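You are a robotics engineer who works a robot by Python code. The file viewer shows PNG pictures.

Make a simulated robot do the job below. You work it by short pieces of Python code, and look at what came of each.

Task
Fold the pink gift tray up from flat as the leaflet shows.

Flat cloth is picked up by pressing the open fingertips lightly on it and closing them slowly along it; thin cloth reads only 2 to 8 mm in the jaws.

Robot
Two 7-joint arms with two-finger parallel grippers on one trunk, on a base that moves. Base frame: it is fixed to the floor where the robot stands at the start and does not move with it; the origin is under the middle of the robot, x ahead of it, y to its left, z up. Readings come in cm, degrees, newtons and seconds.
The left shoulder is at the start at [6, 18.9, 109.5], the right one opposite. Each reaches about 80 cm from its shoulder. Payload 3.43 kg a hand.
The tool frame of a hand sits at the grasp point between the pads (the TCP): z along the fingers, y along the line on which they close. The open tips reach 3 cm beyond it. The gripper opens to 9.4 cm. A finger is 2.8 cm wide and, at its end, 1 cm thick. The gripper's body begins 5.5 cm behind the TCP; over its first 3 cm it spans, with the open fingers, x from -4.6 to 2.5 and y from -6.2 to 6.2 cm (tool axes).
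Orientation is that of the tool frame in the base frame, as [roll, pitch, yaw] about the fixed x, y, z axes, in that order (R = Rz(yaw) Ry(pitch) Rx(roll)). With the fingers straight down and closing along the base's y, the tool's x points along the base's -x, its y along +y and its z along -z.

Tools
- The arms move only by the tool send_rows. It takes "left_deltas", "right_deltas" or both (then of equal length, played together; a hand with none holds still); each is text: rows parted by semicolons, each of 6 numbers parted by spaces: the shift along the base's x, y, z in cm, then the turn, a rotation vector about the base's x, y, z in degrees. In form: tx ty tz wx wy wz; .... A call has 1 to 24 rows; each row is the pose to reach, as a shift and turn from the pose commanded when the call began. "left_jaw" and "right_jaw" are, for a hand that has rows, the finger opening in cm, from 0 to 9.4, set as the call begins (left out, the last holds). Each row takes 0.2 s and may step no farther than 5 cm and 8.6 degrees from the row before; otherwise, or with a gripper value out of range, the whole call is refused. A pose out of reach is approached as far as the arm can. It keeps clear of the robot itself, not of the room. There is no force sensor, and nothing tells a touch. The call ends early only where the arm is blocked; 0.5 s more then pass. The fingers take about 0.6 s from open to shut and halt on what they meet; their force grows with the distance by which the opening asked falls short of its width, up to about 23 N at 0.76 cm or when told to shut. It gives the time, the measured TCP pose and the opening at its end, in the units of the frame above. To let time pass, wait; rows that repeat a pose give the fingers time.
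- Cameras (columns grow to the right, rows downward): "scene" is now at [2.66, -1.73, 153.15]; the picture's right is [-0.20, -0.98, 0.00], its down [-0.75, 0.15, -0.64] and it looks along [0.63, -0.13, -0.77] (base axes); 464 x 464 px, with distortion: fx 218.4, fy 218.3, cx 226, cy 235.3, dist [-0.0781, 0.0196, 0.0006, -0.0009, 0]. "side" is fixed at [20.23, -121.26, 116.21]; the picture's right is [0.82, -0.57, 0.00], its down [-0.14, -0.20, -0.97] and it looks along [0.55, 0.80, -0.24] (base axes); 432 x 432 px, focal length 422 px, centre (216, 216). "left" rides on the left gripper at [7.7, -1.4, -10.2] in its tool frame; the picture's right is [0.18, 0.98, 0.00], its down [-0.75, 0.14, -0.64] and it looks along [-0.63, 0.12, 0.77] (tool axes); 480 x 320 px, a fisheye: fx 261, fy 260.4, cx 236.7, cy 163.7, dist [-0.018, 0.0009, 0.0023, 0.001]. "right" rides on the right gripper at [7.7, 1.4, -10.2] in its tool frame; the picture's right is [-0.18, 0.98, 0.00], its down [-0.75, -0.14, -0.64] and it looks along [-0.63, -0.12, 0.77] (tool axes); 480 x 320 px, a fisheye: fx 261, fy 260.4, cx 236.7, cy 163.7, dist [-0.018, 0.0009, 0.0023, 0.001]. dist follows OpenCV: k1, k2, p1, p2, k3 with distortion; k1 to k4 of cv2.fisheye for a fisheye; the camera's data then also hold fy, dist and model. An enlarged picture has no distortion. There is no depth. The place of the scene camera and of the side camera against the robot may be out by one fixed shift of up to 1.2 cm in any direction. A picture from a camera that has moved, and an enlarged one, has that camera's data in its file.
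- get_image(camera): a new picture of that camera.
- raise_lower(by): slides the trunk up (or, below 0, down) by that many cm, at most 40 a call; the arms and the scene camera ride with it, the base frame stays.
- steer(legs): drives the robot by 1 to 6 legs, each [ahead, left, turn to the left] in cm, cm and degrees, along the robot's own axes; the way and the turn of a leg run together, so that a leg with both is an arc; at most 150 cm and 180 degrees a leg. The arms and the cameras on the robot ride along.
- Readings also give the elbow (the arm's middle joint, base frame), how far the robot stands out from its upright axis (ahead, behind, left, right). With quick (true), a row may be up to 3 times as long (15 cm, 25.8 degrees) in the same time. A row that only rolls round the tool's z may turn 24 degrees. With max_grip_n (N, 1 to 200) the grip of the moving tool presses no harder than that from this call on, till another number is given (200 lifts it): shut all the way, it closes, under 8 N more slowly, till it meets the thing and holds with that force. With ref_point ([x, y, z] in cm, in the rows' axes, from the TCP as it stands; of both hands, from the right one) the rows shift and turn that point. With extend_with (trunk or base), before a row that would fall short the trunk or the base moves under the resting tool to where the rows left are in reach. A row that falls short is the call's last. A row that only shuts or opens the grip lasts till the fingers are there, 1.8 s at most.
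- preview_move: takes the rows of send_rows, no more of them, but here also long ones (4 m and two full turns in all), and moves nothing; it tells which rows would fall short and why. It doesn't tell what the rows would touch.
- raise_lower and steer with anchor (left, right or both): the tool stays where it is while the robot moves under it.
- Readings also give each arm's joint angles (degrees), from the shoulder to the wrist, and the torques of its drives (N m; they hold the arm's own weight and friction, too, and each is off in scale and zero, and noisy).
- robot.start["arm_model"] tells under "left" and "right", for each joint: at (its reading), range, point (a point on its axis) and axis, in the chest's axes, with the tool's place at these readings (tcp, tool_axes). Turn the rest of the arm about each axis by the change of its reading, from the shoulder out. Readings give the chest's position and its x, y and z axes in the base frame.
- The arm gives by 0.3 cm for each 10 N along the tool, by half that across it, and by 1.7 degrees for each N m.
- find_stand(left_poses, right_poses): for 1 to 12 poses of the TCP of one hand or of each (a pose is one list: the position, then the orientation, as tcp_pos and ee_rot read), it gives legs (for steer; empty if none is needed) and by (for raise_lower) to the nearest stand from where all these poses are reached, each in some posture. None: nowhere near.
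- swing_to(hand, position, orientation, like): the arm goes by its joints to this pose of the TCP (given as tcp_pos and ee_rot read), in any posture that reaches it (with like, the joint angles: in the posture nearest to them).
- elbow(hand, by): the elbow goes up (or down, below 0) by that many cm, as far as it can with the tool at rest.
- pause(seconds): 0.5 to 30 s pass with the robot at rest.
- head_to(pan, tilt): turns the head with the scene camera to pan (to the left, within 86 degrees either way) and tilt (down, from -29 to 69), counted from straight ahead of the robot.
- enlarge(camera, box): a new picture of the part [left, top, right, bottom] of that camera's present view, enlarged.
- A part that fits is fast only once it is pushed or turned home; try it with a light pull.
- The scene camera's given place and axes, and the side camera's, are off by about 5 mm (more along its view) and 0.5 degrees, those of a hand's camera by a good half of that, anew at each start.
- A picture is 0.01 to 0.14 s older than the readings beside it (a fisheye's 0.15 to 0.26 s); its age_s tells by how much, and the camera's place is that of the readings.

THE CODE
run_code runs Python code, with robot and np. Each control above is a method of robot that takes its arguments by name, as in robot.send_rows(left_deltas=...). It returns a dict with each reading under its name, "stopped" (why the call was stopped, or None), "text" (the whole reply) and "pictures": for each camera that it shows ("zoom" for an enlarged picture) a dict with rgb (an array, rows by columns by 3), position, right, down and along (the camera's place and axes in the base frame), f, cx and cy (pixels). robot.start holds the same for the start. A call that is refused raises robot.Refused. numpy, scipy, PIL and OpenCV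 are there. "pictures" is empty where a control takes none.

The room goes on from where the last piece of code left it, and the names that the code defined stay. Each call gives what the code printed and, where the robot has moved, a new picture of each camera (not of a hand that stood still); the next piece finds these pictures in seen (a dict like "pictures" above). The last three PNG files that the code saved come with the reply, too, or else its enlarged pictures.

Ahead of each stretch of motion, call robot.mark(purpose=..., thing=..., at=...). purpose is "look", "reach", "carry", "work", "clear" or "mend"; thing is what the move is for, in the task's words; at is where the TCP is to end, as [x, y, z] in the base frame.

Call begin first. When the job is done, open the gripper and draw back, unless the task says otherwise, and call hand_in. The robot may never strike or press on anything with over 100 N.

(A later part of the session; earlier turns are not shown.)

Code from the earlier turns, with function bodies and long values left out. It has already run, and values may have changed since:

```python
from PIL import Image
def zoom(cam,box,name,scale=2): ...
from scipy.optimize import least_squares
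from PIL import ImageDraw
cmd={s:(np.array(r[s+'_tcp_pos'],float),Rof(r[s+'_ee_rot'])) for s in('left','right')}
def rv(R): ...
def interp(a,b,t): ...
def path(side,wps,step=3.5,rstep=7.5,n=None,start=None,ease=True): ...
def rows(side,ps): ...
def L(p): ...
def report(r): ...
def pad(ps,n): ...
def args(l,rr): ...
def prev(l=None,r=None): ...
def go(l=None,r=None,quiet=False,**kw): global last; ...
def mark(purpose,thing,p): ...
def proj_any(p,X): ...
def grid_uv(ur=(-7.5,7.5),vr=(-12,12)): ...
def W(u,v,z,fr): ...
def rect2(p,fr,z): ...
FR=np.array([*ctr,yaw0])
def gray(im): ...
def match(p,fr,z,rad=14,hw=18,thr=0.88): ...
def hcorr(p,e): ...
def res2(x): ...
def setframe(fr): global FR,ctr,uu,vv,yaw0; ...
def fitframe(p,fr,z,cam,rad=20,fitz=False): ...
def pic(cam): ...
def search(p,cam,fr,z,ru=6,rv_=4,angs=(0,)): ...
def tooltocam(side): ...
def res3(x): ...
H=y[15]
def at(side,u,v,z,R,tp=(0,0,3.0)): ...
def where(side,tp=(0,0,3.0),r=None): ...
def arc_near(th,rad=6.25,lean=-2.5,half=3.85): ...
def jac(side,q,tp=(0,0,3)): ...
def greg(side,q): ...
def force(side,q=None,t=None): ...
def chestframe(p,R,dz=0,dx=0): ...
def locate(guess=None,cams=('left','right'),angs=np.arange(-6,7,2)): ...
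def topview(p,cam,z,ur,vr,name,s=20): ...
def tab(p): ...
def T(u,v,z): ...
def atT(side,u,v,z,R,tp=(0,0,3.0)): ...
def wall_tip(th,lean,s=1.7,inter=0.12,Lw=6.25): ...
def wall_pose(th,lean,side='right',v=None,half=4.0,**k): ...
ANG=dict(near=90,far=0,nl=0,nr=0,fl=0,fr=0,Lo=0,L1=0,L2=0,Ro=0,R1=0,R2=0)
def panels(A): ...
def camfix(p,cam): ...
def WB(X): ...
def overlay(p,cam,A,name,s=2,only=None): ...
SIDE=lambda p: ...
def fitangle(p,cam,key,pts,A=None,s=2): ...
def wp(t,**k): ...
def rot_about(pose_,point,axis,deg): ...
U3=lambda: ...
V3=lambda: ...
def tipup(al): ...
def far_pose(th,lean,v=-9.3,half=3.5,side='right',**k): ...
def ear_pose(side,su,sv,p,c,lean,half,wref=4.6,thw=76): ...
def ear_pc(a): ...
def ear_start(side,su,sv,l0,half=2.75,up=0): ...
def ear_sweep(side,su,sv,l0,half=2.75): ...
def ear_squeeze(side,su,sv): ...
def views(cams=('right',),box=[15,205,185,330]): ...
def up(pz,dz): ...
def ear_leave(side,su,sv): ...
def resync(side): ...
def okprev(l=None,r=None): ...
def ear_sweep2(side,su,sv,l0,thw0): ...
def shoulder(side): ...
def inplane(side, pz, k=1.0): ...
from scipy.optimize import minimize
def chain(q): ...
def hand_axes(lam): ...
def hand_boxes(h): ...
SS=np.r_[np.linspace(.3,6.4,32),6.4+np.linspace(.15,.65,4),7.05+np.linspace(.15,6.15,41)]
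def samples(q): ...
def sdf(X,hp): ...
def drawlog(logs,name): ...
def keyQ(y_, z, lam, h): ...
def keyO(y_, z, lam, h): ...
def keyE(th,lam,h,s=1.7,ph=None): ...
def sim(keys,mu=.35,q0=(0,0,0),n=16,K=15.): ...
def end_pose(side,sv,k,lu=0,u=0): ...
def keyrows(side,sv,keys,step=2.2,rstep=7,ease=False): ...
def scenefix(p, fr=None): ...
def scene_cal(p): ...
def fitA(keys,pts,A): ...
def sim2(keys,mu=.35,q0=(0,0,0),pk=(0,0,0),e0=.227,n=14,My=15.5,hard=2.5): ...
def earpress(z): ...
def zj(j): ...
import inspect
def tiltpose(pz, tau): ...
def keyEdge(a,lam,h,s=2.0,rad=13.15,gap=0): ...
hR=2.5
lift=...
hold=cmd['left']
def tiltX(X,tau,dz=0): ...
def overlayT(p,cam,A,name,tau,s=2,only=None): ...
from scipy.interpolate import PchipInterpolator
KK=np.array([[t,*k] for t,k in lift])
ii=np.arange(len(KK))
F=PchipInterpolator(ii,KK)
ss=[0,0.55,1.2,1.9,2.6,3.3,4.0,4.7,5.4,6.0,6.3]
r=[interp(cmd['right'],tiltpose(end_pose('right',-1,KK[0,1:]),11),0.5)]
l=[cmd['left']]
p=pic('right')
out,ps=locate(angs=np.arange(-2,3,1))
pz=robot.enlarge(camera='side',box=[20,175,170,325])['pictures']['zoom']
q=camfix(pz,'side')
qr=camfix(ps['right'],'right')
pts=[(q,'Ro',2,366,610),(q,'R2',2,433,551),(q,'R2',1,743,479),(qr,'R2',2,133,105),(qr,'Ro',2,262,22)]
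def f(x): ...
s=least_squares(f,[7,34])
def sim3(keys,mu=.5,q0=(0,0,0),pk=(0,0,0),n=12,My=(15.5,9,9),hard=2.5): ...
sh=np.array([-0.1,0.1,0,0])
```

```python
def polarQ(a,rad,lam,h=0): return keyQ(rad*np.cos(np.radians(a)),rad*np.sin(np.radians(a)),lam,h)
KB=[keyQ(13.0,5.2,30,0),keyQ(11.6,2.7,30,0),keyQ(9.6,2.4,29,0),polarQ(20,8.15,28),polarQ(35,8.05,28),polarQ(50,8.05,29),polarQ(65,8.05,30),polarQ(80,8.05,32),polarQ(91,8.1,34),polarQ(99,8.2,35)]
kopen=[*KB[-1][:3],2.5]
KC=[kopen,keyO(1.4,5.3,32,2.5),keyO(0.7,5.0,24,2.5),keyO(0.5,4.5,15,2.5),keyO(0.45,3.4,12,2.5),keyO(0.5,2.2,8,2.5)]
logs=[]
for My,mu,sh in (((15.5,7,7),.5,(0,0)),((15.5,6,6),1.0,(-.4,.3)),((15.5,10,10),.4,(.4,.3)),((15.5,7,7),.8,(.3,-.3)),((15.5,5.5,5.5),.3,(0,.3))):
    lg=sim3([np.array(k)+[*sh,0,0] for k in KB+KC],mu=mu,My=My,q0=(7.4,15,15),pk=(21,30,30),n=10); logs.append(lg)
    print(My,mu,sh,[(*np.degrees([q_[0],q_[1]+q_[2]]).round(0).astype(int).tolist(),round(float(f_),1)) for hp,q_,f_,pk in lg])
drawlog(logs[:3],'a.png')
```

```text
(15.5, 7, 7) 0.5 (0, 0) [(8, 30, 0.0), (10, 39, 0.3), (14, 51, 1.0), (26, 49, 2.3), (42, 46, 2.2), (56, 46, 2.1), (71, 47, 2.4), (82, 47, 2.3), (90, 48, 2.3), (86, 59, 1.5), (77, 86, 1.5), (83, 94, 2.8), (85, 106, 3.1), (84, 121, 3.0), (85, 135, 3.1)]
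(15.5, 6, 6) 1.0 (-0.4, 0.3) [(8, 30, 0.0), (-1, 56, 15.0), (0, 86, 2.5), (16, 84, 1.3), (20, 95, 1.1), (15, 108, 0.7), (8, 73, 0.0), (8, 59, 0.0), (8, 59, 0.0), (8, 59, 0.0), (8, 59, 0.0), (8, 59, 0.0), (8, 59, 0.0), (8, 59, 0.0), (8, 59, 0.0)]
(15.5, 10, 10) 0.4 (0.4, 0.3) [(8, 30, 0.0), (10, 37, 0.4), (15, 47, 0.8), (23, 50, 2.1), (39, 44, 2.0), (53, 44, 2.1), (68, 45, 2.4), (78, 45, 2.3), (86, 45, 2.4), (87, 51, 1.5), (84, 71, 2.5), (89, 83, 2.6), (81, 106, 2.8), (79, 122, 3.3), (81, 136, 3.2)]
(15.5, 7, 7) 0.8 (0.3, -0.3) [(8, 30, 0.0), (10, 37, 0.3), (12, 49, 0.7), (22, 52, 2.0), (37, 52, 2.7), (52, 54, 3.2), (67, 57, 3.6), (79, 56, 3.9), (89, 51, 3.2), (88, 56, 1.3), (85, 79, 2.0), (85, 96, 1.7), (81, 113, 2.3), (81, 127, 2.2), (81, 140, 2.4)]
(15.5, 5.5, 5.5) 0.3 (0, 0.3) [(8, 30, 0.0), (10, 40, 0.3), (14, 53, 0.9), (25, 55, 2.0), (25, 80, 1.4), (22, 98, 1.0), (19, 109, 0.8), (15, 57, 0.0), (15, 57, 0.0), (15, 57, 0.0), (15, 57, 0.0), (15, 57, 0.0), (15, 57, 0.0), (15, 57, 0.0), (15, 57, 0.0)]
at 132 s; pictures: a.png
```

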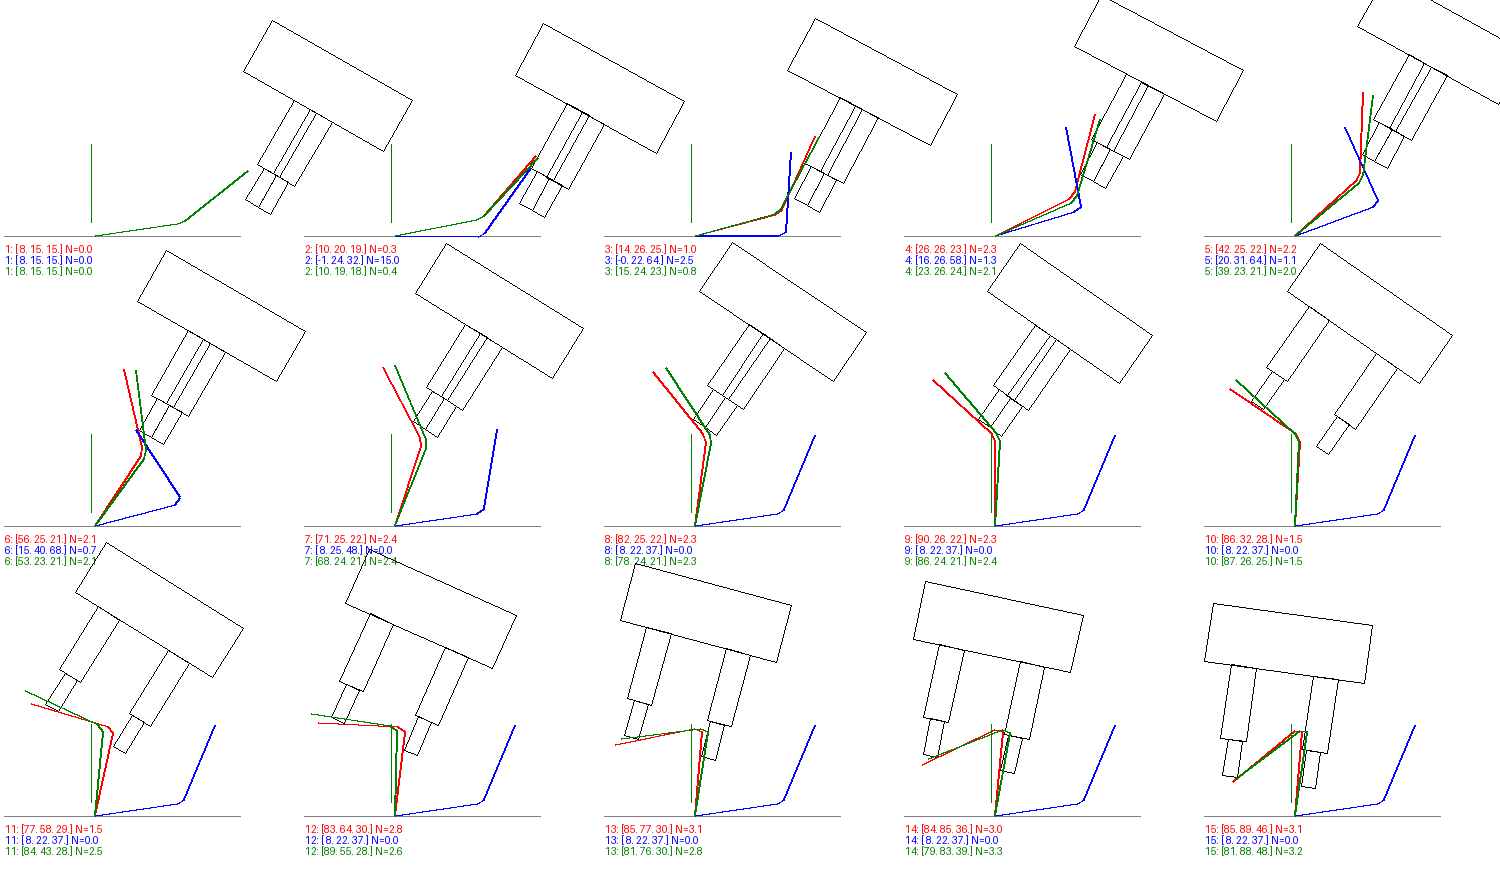

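```python
KB=[(4,keyQ(13.3,5.6,38,0)),(4,keyQ(12.3,2.6,39,0)),(4,keyQ(10.6,1.0,39,0)),(4,keyQ(8.6,0.8,39,0)),(4,polarQ(12,7.1,39)),(3,polarQ(26,6.9,38)),(2,polarQ(41,6.9,37)),(1,polarQ(56,7.1,36)),(0,polarQ(71,7.4,35)),(0,polarQ(86,7.8,35)),(0,polarQ(98,8.15,35))]
kopen=[*KB[-1][1][:3],2.5]
KC=[kopen,keyO(1.3,5.3,32,2.5),keyO(0.6,5.0,24,2.5),keyO(0.4,4.5,15,2.5),keyO(0.35,3.4,12,2.5),keyO(0.4,2.2,8,2.5)]
logs=[]
for My,mu,sh in (((15.5,7,7),.5,(0,0)),((15.5,6,6),1.0,(-.4,.3)),((15.5,5.5,5.5),.3,(0,.3)),((15.5,10,10),.4,(.4,.3)),((15.5,7,7),.8,(.3,-.3)),((15.5,6,6),.5,(0,-.8))):
    lg=sim3([np.array(k)+[*sh,0,0] for k in [k for _,k in KB]+KC],mu=mu,My=My,q0=(7.4,15,15),pk=(21,30,30),n=10); logs.append(lg)
    print(My,mu,sh,[(*np.degrees([q_[0],q_[1]+q_[2]]).round(0).astype(int).tolist(),round(float(f_),1)) for hp,q_,f_,pk in lg])
drawlog(logs[:3],'a.png')
```

```text
(15.5, 7, 7) 0.5 (0, 0) [(8, 30, 0.0), (8, 30, 0.0), (9, 33, 0.1), (13, 44, 1.0), (26, 38, 2.1), (41, 33, 1.9), (54, 34, 2.1), (68, 37, 2.0), (80, 41, 2.0), (90, 45, 2.0), (86, 59, 1.5), (78, 86, 1.4), (84, 93, 2.8), (86, 105, 3.3), (86, 120, 4.0), (86, 134, 3.2)]
(15.5, 6, 6) 1.0 (-0.4, 0.3) [(8, 30, 0.0), (8, 30, 0.0), (9, 37, 0.2), (15, 48, 2.5), (30, 34, 1.9), (45, 33, 1.9), (58, 35, 1.5), (70, 38, 1.5), (81, 43, 1.5), (90, 47, 1.5), (85, 60, 1.1), (82, 79, 2.2), (89, 85, 3.2), (90, 98, 9.5), (91, 113, 20.2), (90, 127, 20.2)]
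(15.5, 5.5, 5.5) 0.3 (0, 0.3) [(8, 30, 0.0), (8, 30, 0.0), (9, 35, 0.1), (14, 46, 0.8), (27, 36, 2.4), (41, 36, 2.1), (54, 39, 2.2), (66, 45, 2.3), (76, 53, 2.3), (79, 67, 3.8), (47, 113, 2.9), (41, 130, 2.2), (41, 135, 1.8), (38, 141, 1.7), (34, 157, 1.6), (32, 172, 1.5)]
(15.5, 10, 10) 0.4 (0.4, 0.3) [(8, 30, 0.0), (8, 30, 0.0), (9, 32, 0.1), (14, 40, 0.9), (23, 40, 2.3), (38, 35, 2.1), (51, 36, 2.1), (63, 38, 2.1), (76, 40, 2.1), (86, 42, 2.1), (86, 52, 1.6), (86, 69, 2.6), (90, 82, 2.6), (82, 106, 2.9), (80, 121, 3.0), (82, 135, 3.2)]
(15.5, 7, 7) 0.8 (0.3, -0.3) [(8, 30, 0.0), (8, 30, 0.0), (8, 31, 0.0), (12, 39, 0.7), (21, 42, 2.4), (37, 33, 2.0), (52, 33, 2.0), (66, 35, 2.0), (80, 38, 1.9), (90, 42, 2.2), (89, 54, 1.4), (88, 76, 2.0), (88, 93, 1.7), (82, 112, 2.6), (82, 126, 2.2), (82, 139, 2.6)]
(15.5, 6, 6) 0.5 (0, -0.8) [(8, 30, 0.0), (8, 30, 0.0), (8, 30, 0.0), (12, 39, 0.5), (21, 44, 2.2), (37, 32, 2.2), (53, 31, 2.1), (69, 32, 2.1), (84, 34, 2.2), (91, 68, 15.5), (78, 81, 1.4), (75, 98, 2.4), (83, 103, 3.8), (85, 115, 3.3), (85, 128, 4.2), (85, 140, 3.6)]
at 132 s; pictures: a.png
```

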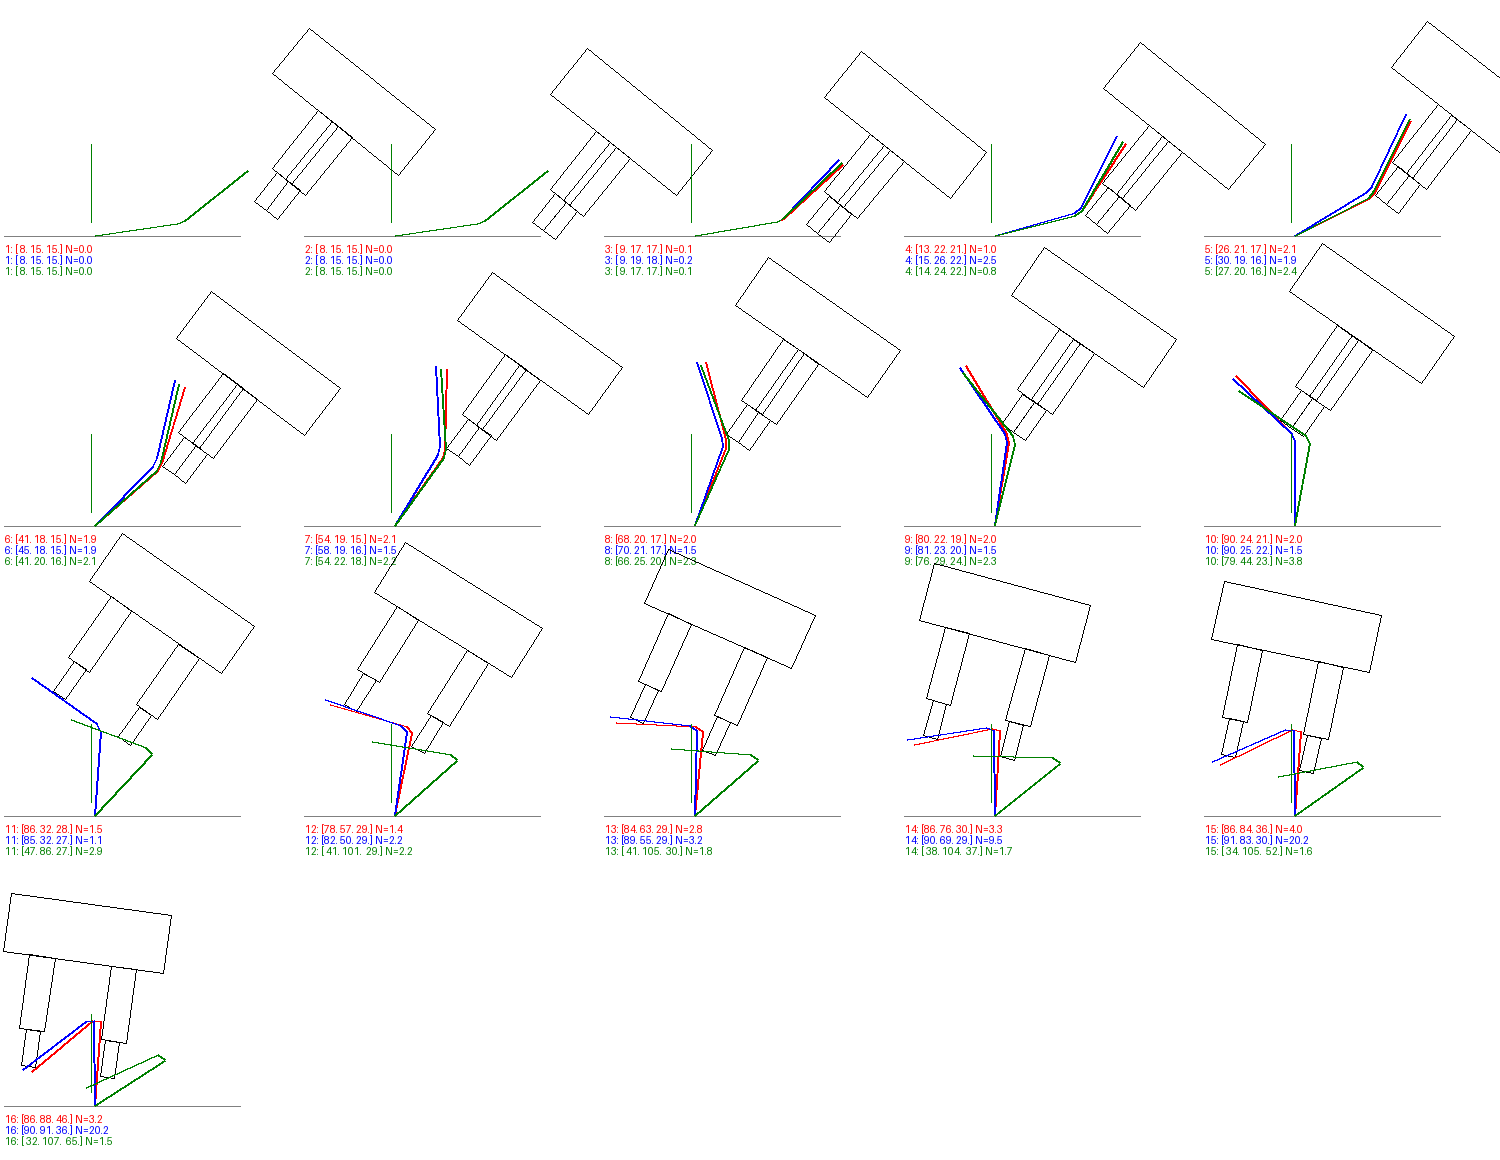

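```python
KB=[(4,keyQ(13.3,5.6,38,0)),(4,keyQ(12.3,2.6,39,0)),(4,keyQ(10.8,1.0,39,0)),(4,keyQ(8.6,0.8,39,0)),(4,polarQ(12,7.1,39)),(3,polarQ(26,6.8,38)),(2,polarQ(41,6.7,37)),(1,polarQ(56,6.7,36)),(0,polarQ(70,6.8,35)),(0,polarQ(83,7.0,35))]
kopen=[*KB[-1][1][:3],2.5]
KC=[kopen,keyO(2.4,5.3,34,2.5),keyO(1.2,5.3,31,2.5),keyO(0.6,5.0,24,2.5),keyO(0.5,4.5,15,2.5),keyO(0.45,3.4,12,2.5),keyO(0.5,2.2,8,2.5)]
logs=[]
for My,mu,sh in (((15.5,7,7),.5,(0,0)),((15.5,6,6),1.0,(-.4,.3)),((15.5,5.5,5.5),.3,(0,.3)),((15.5,10,10),.4,(.4,.3)),((15.5,7,7),.8,(.3,-.3)),((15.5,6,6),.5,(0,-.7))):
    lg=sim3([np.array(k)+[*sh,0,0] for k in [k for _,k in KB]+KC],mu=mu,My=My,q0=(7.4,15,15),pk=(21,30,30),n=10); logs.append(lg)
    print(My,mu,sh,[(*np.degrees([q_[0],q_[1]+q_[2]]).round(0).astype(int).tolist(),round(float(f_),1)) for hp,q_,f_,pk in lg][3:])
drawlog([lg[6:] for lg in logs[:3]],'a.png')
```

```text
(15.5, 7, 7) 0.5 (0, 0) [(13, 44, 1.0), (26, 38, 2.3), (41, 32, 2.1), (56, 32, 2.3), (69, 32, 2.2), (82, 33, 2.2), (87, 47, 1.8), (90, 56, 2.1), (88, 74, 1.8), (84, 93, 2.8), (85, 106, 3.1), (84, 121, 3.0), (85, 135, 3.1)]
(15.5, 6, 6) 1.0 (-0.4, 0.3) [(15, 48, 2.5), (31, 34, 2.1), (46, 32, 2.0), (60, 32, 2.0), (73, 33, 1.9), (84, 36, 1.9), (88, 48, 1.3), (90, 56, 1.4), (89, 70, 1.3), (89, 85, 3.2), (90, 99, 3.0), (90, 113, 6.7), (90, 128, 4.6)]
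(15.5, 5.5, 5.5) 0.3 (0, 0.3) [(14, 46, 0.8), (28, 36, 2.2), (42, 34, 2.0), (56, 34, 2.1), (69, 35, 2.5), (80, 38, 2.5), (65, 84, 1.4), (68, 86, 2.0), (79, 83, 2.8), (84, 89, 3.3), (85, 103, 3.7), (85, 118, 4.3), (85, 133, 3.5)]
(15.5, 10, 10) 0.4 (0.4, 0.3) [(14, 40, 0.9), (24, 39, 2.4), (39, 34, 2.2), (53, 34, 2.3), (66, 34, 2.4), (77, 35, 2.3), (84, 44, 1.9), (89, 48, 1.8), (90, 64, 2.7), (90, 81, 2.7), (81, 106, 2.7), (79, 122, 3.1), (81, 136, 3.2)]
(15.5, 7, 7) 0.8 (0.3, -0.3) [(12, 39, 0.7), (22, 42, 2.9), (38, 33, 2.2), (53, 32, 2.2), (67, 32, 2.1), (80, 32, 2.4), (88, 43, 1.8), (90, 57, 2.6), (90, 74, 2.1), (88, 93, 1.7), (81, 113, 2.3), (81, 127, 2.2), (81, 140, 2.4)]
(15.5, 6, 6) 0.5 (0, -0.7) [(12, 39, 0.6), (22, 44, 2.5), (38, 31, 2.3), (54, 30, 2.4), (69, 30, 2.6), (83, 30, 2.6), (90, 55, 4.4), (90, 71, 2.6), (76, 97, 3.2), (83, 102, 3.5), (84, 115, 3.3), (83, 128, 3.0), (84, 140, 3.3)]
at 132 s; pictures: a.png
```

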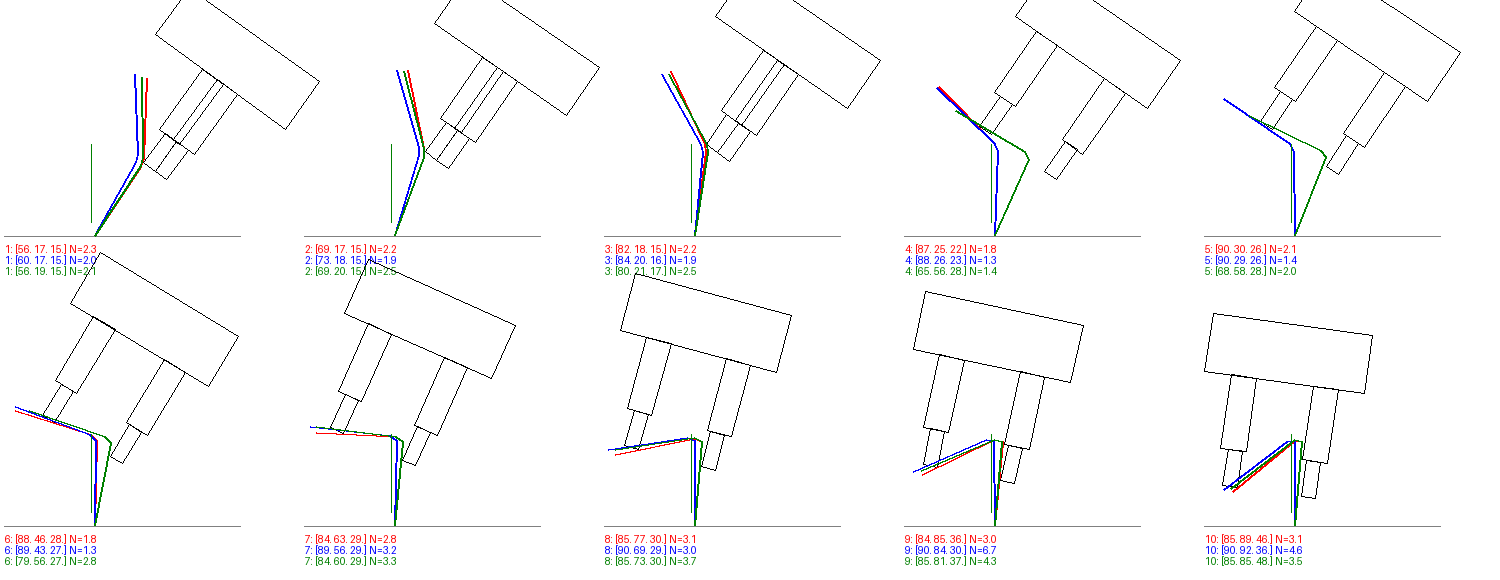

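```python
def RP(k,tau=0): return tiltpose(end_pose('right',-1,np.array(k,float)+[0.4,-0.05,0,0]),tau)
def LP(tau): return up(tiltpose(hold,tau),0.12*min(1,tau/3))
K0=[(0,[3.75,9.5,33,0]),(1.5,keyQ(7.0,9.0,34,0)),(3,keyQ(10.6,7.6,36,0))]+KB
KK=np.array([[t,*k] for t,k in K0]); d=np.r_[0,np.cumsum(np.linalg.norm(np.diff(KK[:,1:3],axis=0),axis=1))]; F=PchipInterpolator(d,KK); print(d.round(1))
ss=[1.3,4.0,7.0,9.8,12.4,14.6,16.4,18.0,19.4,20.8,22.2,23.6,25.0,26.4,27.6,d[-1]]
ss=[s_ for s_ in ss if s_<=d[-1]]
r=[RP(F(s_)[1:],F(s_)[0]) for s_ in ss]; l=[LP(F(s_)[0]) for s_ in ss]
print(len(r),(r[0][0]-cmd['right'][0]).round(2))
okprev(l,r)
mark('mend','right end wall of the pink gift tray (fold it up, pushing at its top crease)',r[-1][0])
```

```text
[ 0.   4.3  8.2 11.5 14.7 16.9 19.1 20.9 22.6 24.4 26.1 27.8 29.4]
16 [-0.07 -0.42 -0.07]
PREVIEW 16 16 every row is in reach
at 132 s; pictures: scene, side
```

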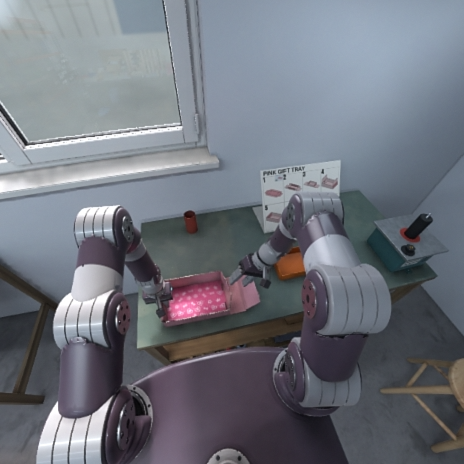

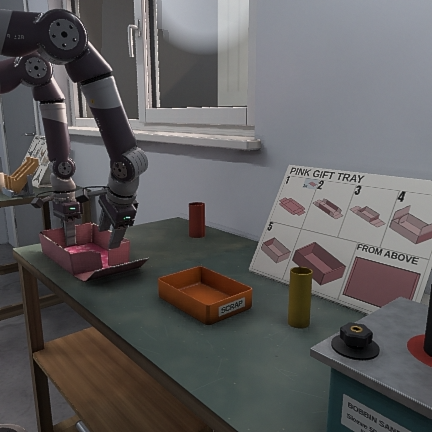

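```python
mark('mend','right end wall of the pink gift tray (fold it up, pushing at its top crease)',r[-1][0])
o=go(l,r,right_jaw=0)
print(where('left'),where('right'))
zoom('side',[20,175,170,325],'a.png')
p=pic('right'); Image.fromarray(p['rgb']).resize((960,640),Image.LANCZOS).save('b.png')
zoom('scene',[180,240,280,340],'c.png')
```

```text
left uvz [6.000e-02 1.144e+01 8.021e+01] err [ 0.05 -0.13  0.23] rot err [ 0.  -0.4  0.2] jaw 1.24 q [-7.0, 65.2, -6.6, 117.2, -0.2, 3.7, 6.9] tq [-1.11, -15.05, -7.52, -0.44, 0.42, 0.0, -0.18]
right uvz [ -0.29 -15.89  84.78] err [-0.24  0.16  0.15] rot err [-0.6 -0.1  0.4] jaw 0.0 q [9.1, 30.3, 55.7, 78.5, 61.9, 39.4, -65.7] tq [-0.3, -11.18, -7.74, -2.51, 0.28, 0.82, -0.04]
t 135.5 stopped None chest [14.67, -13.18, 115.69]
[ 0.08 11.44  0.93] [ -0.3  -14.19   6.02]
at 136 s; pictures: scene, right, side, a.png, b.png, c.png
```

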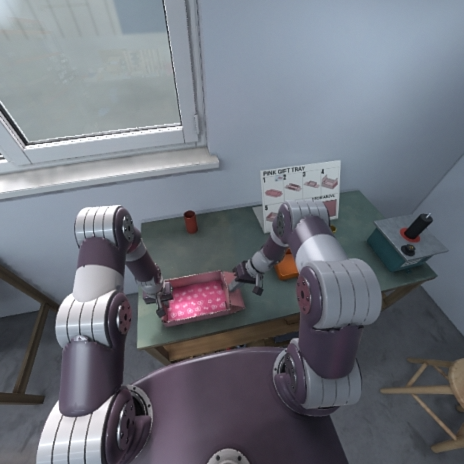

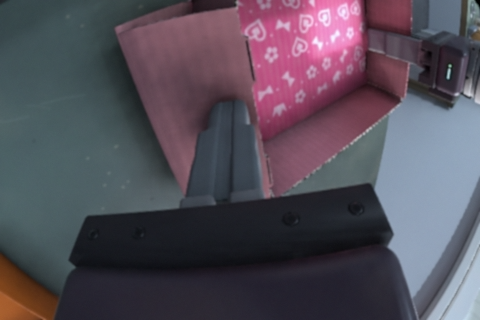

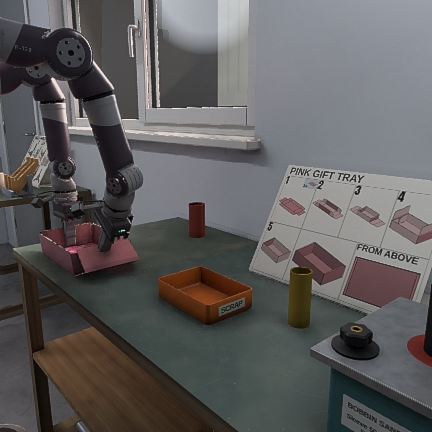

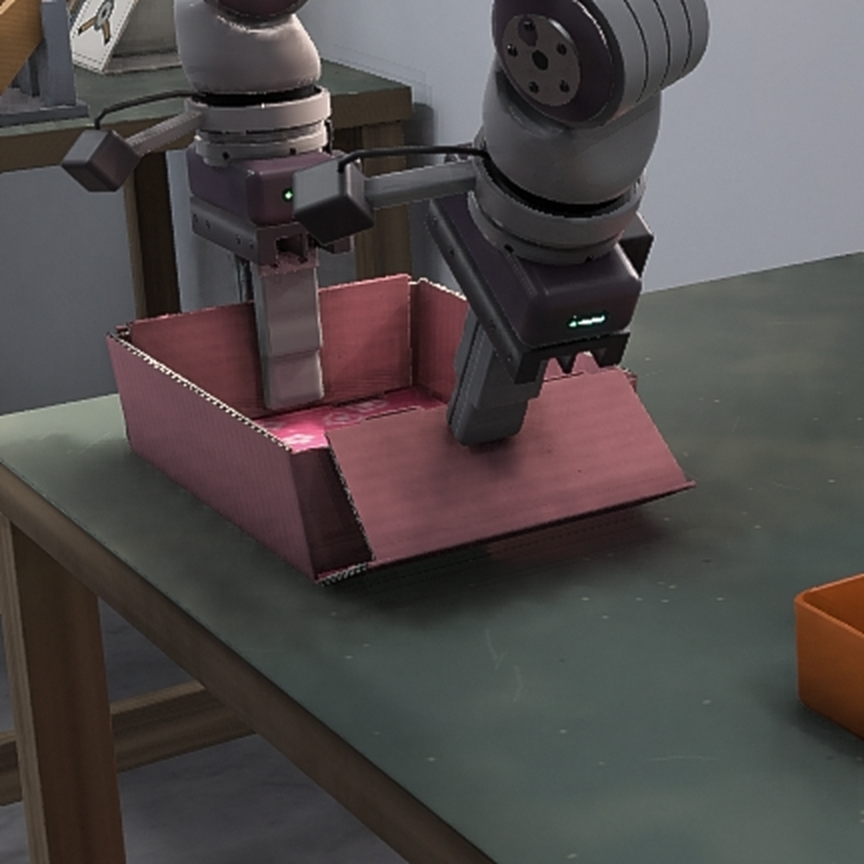

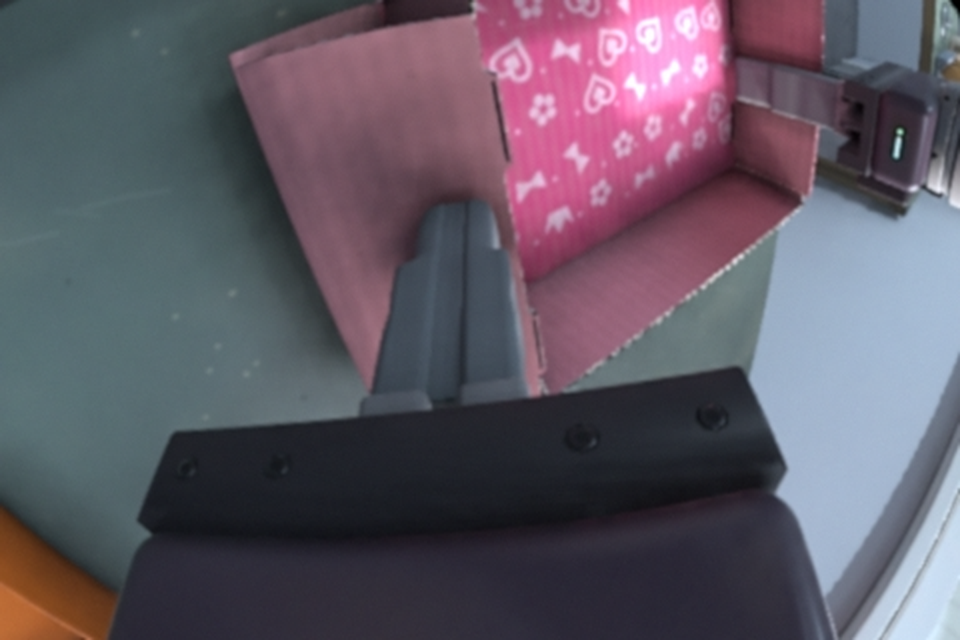

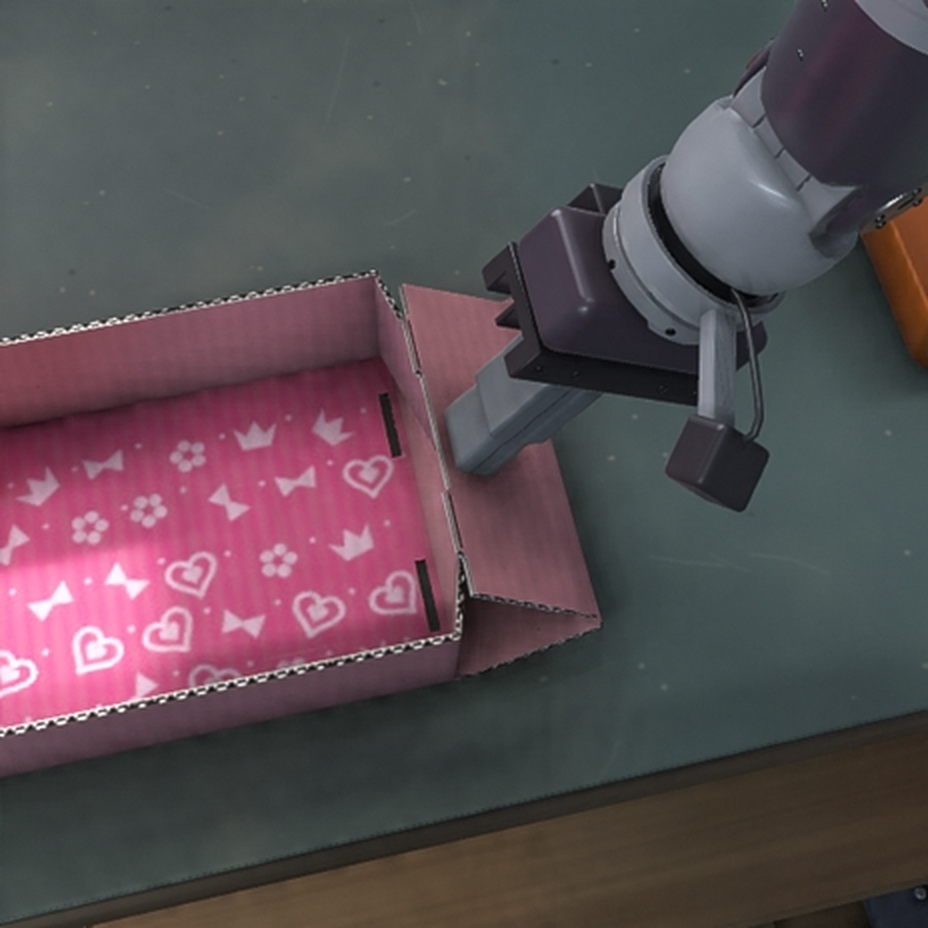

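```python
out,ps=locate(angs=np.arange(-2,3,1))
for c,f_ in out.items(): print(c, L(np.array([f_[0],f_[1],0]))[:2].round(2), f_[2])
pz=robot.enlarge(camera='side',box=[20,175,170,325])['pictures']['zoom']; q=camfix(pz,'side'); qr=camfix(ps['right'],'right')
pts=[(q,'Ro',2,368,566),(q,'Ro',1,695,485),(q,'R2',2,328,434),(q,'R2',1,621,367),(qr,'R2',2,474,14),(qr,'Ro',2,231,55)]
def f(x):
    pn=panels(dict(ANG,Ro=x[0],R1=x[1],R2=x[2])); r=[]
    for q_,k,i,u,v in pts:
        a,b=proj_any(q_,WB(pn[k][i])); r+=[a-u/2,b-v/2]
    return np.r_[r,0.01*(x[1]-x[2])]
s=least_squares(f,[27,56,56]); print(s.x,np.round(s.fun,1)); ANG.update(Ro=s.x[0],R1=s.x[1],R2=s.x[2])
pz=zoom('side',[62,240,102,280],'a.png')
pz2=zoom('scene',[212,268,257,318],'b.png')
overlay(pz,'side',ANG,'c.png',only=['near','nr','fr','Ro','R1','R2'])
```

```text
left n 106 frame [55.32 -6.66  5.04] z 75.94 rms 0.51
right n 77 frame [55.16 -6.2   5.25] z 75.94 rms 0.51
left [ 0.23 -0.4 ] 5.044754016663535
right [0.11 0.07] 5.247027829677781
[ 23.17364465 101.18651365  12.18872278] [-4.9  1.9 -2.7  1.4 -4.5 -2.1 -0.3  0.1 -3.1 -5.   0.4 -6.3  0.9]
at 136 s; pictures: a.png, b.png, c.png
```

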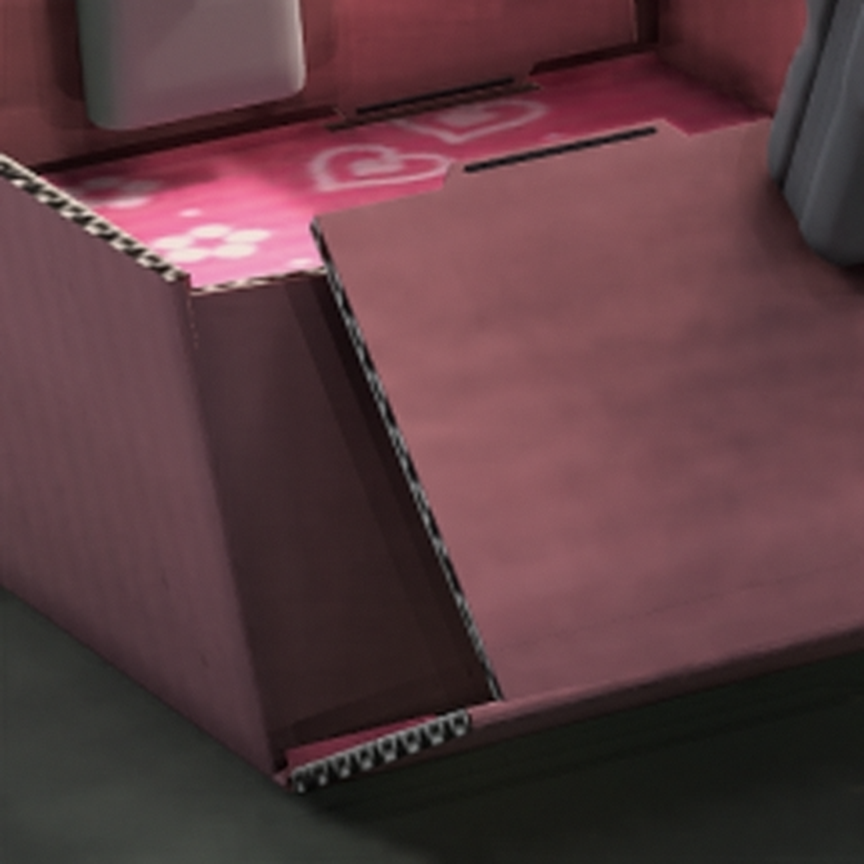

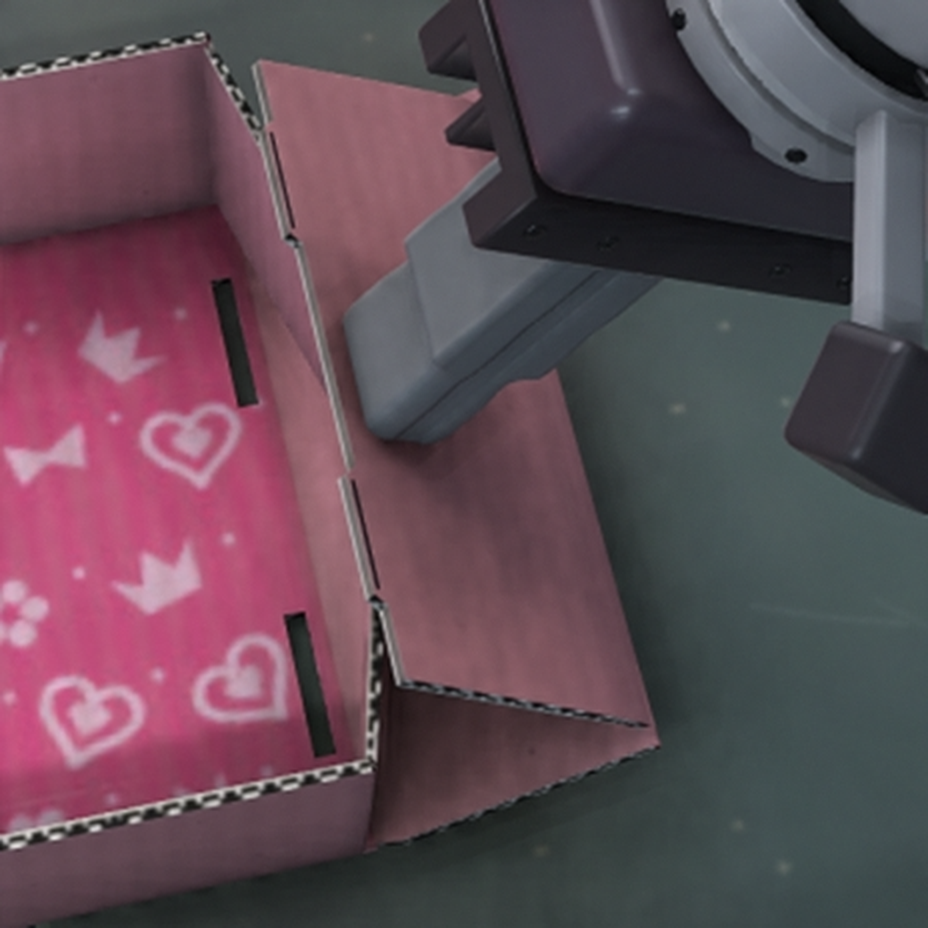

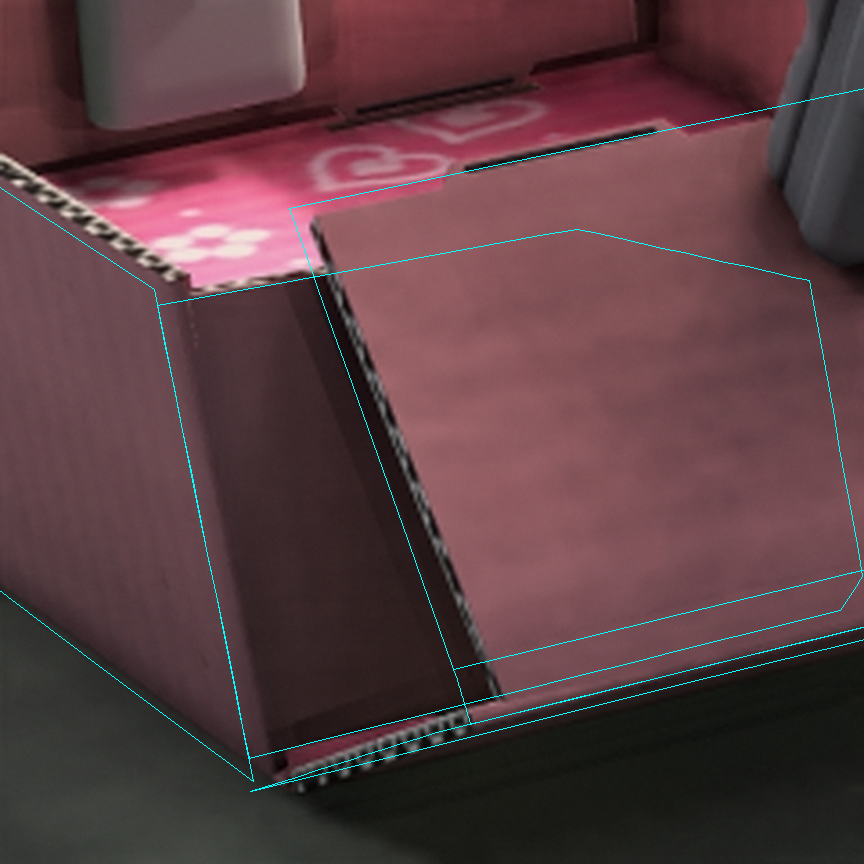

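```python
zoom('side',[65,230,100,265],'a.png')
zoom('side',[35,222,75,262],'b.png')
zoom('left',[170,0,310,140],'c.png')
```

```text
at 136 s; pictures: a.png, b.png, c.png
```

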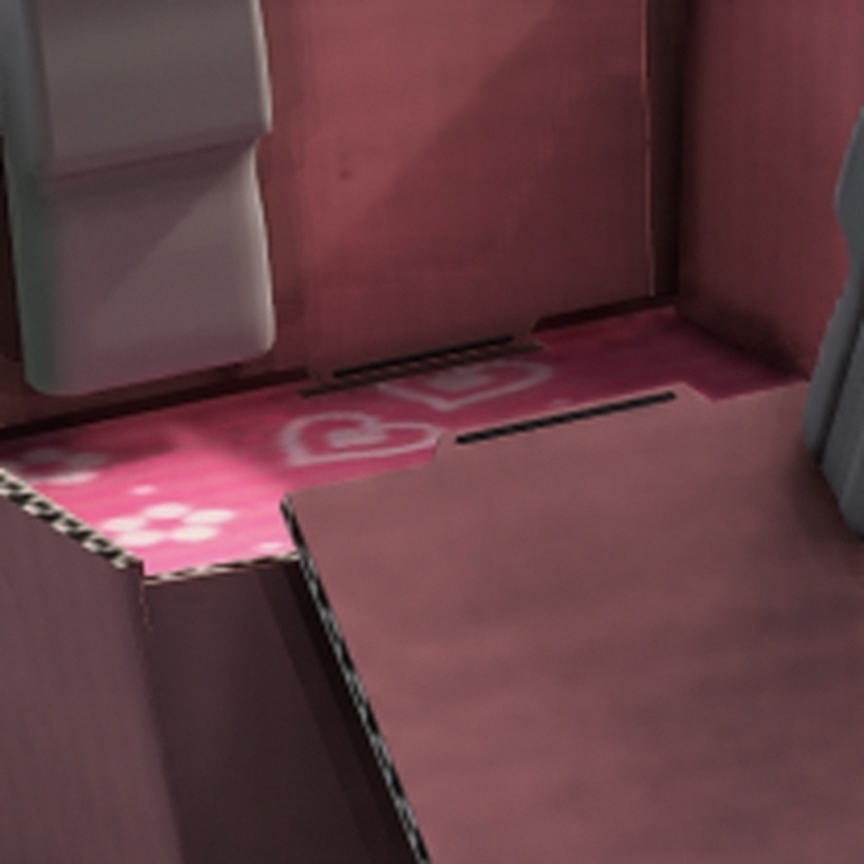

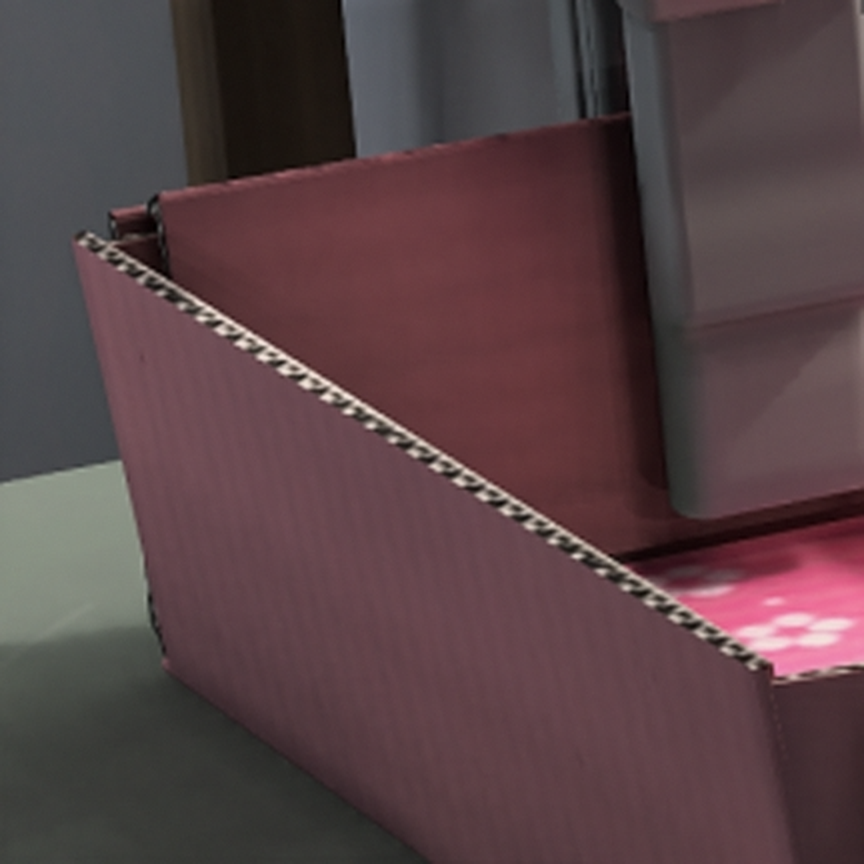

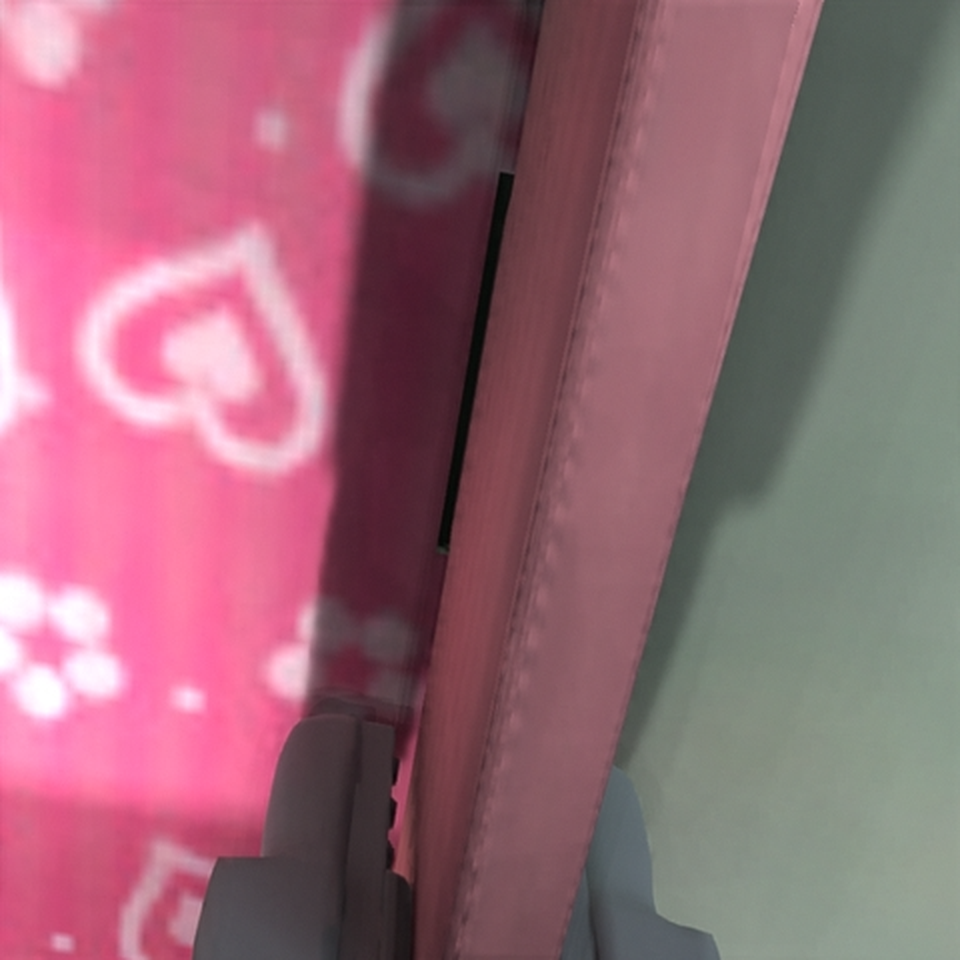

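```python
def WF(X,fr): X=np.asarray(X,float); return W(X[...,0],X[...,1],H+X[...,2],fr)
qs=pz2
obs_slot=[((5.72,-11.3,0),(212,283)),((5.72,-11.75,0),(228,280)),((2.43,-11.75,0),(257,404)),((2.43,-11.3,0),(240,407)),((-2.43,-11.3,0),(285,615)),((-2.43,-11.75,0),(303,612)),((-5.72,-11.75,0),(335,753)),((-5.72,-11.3,0),(315,756))]
def f(fr): return np.concatenate([np.array(proj_any(qs,WF(X,fr)))-(np.array(p)+.5)/2+.5 for X,p in obs_slot])
s=least_squares(f,FR); frs=s.x; print(frs,np.abs(s.fun).max())
def dline(p,a,b): a,b,p=map(np.array,(a,b,p)); d=(b-a)/np.linalg.norm(b-a); return d[0]*(p-a)[1]-d[1]*(p-a)[0]
def P2(X): return (np.array(proj_any(qs,WF(X,frs)))+.5)*2-.5
def f(x):
    pn=panels(dict(ANG,near=x[0],far=x[1],nr=x[2],fr=x[3],Ro=x[4],R1=x[5],R2=x[6])); r=[]
    r+=list(P2(pn['near'][2])-(372,767))+list(P2(pn['far'][2])-(206,37))
    r+=[dline(p,P2(pn['nr'][5]),P2(pn['nr'][4])) for p in((378,610),(376,680))]
    r+=[dline(p,P2(pn['fr'][5]),P2(pn['fr'][4])) for p in((256,130),(235,92))]
    r+=list(P2(pn['Ro'][2])-(660,745))+list(P2(pn['R2'][2])-(399,684))+list(P2(pn['R2'][1])-(257,62))
    return np.r_[r,0.03*(x[5]-x[6])]
s=least_squares(f,[83,83,75,75,25,56,56]); print(s.x.round(1),np.round(s.fun,0))
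A3=dict(ANG,**dict(zip(['near','far','nr','fr','Ro','R1','R2'],s.x)))
im=Image.fromarray(qs['rgb']); im=im.resize((im.width*2,im.height*2),Image.LANCZOS); d=ImageDraw.Draw(im)
for k,poly in panels(A3).items():
    if k in('near','far','nr','fr','Ro','R2'): d.line([tuple(P2(X)) for X in list(poly)+[poly[0]]],fill=(0,255,255))
im.save('a.png')
pn=panels(A3)
for k in('nr','fr'): X=pn[k][1]; print(k,'lower corner y,z',(-X[1]-12.15).round(2),(X[2]+.15).round(2),'contact angle',np.degrees(np.arctan2(X[2]+.15-.17,-X[1]-12.15+.15)).round(1))
```

```text
[53.4661659  -6.39444671  6.02693572] 1.9173499486580567
[ 84.   82.6  75.2  75.9  24.4 107.3   9.8] [ 1. -0. -0. -0. -0.  0.  0. -0. -6.  1.  4.  3. -2.  0.  3.]
nr lower corner y,z 1.49 1.0 contact angle 26.9
fr lower corner y,z 1.4 1.15 contact angle 32.5
at 136 s; pictures: a.png
```

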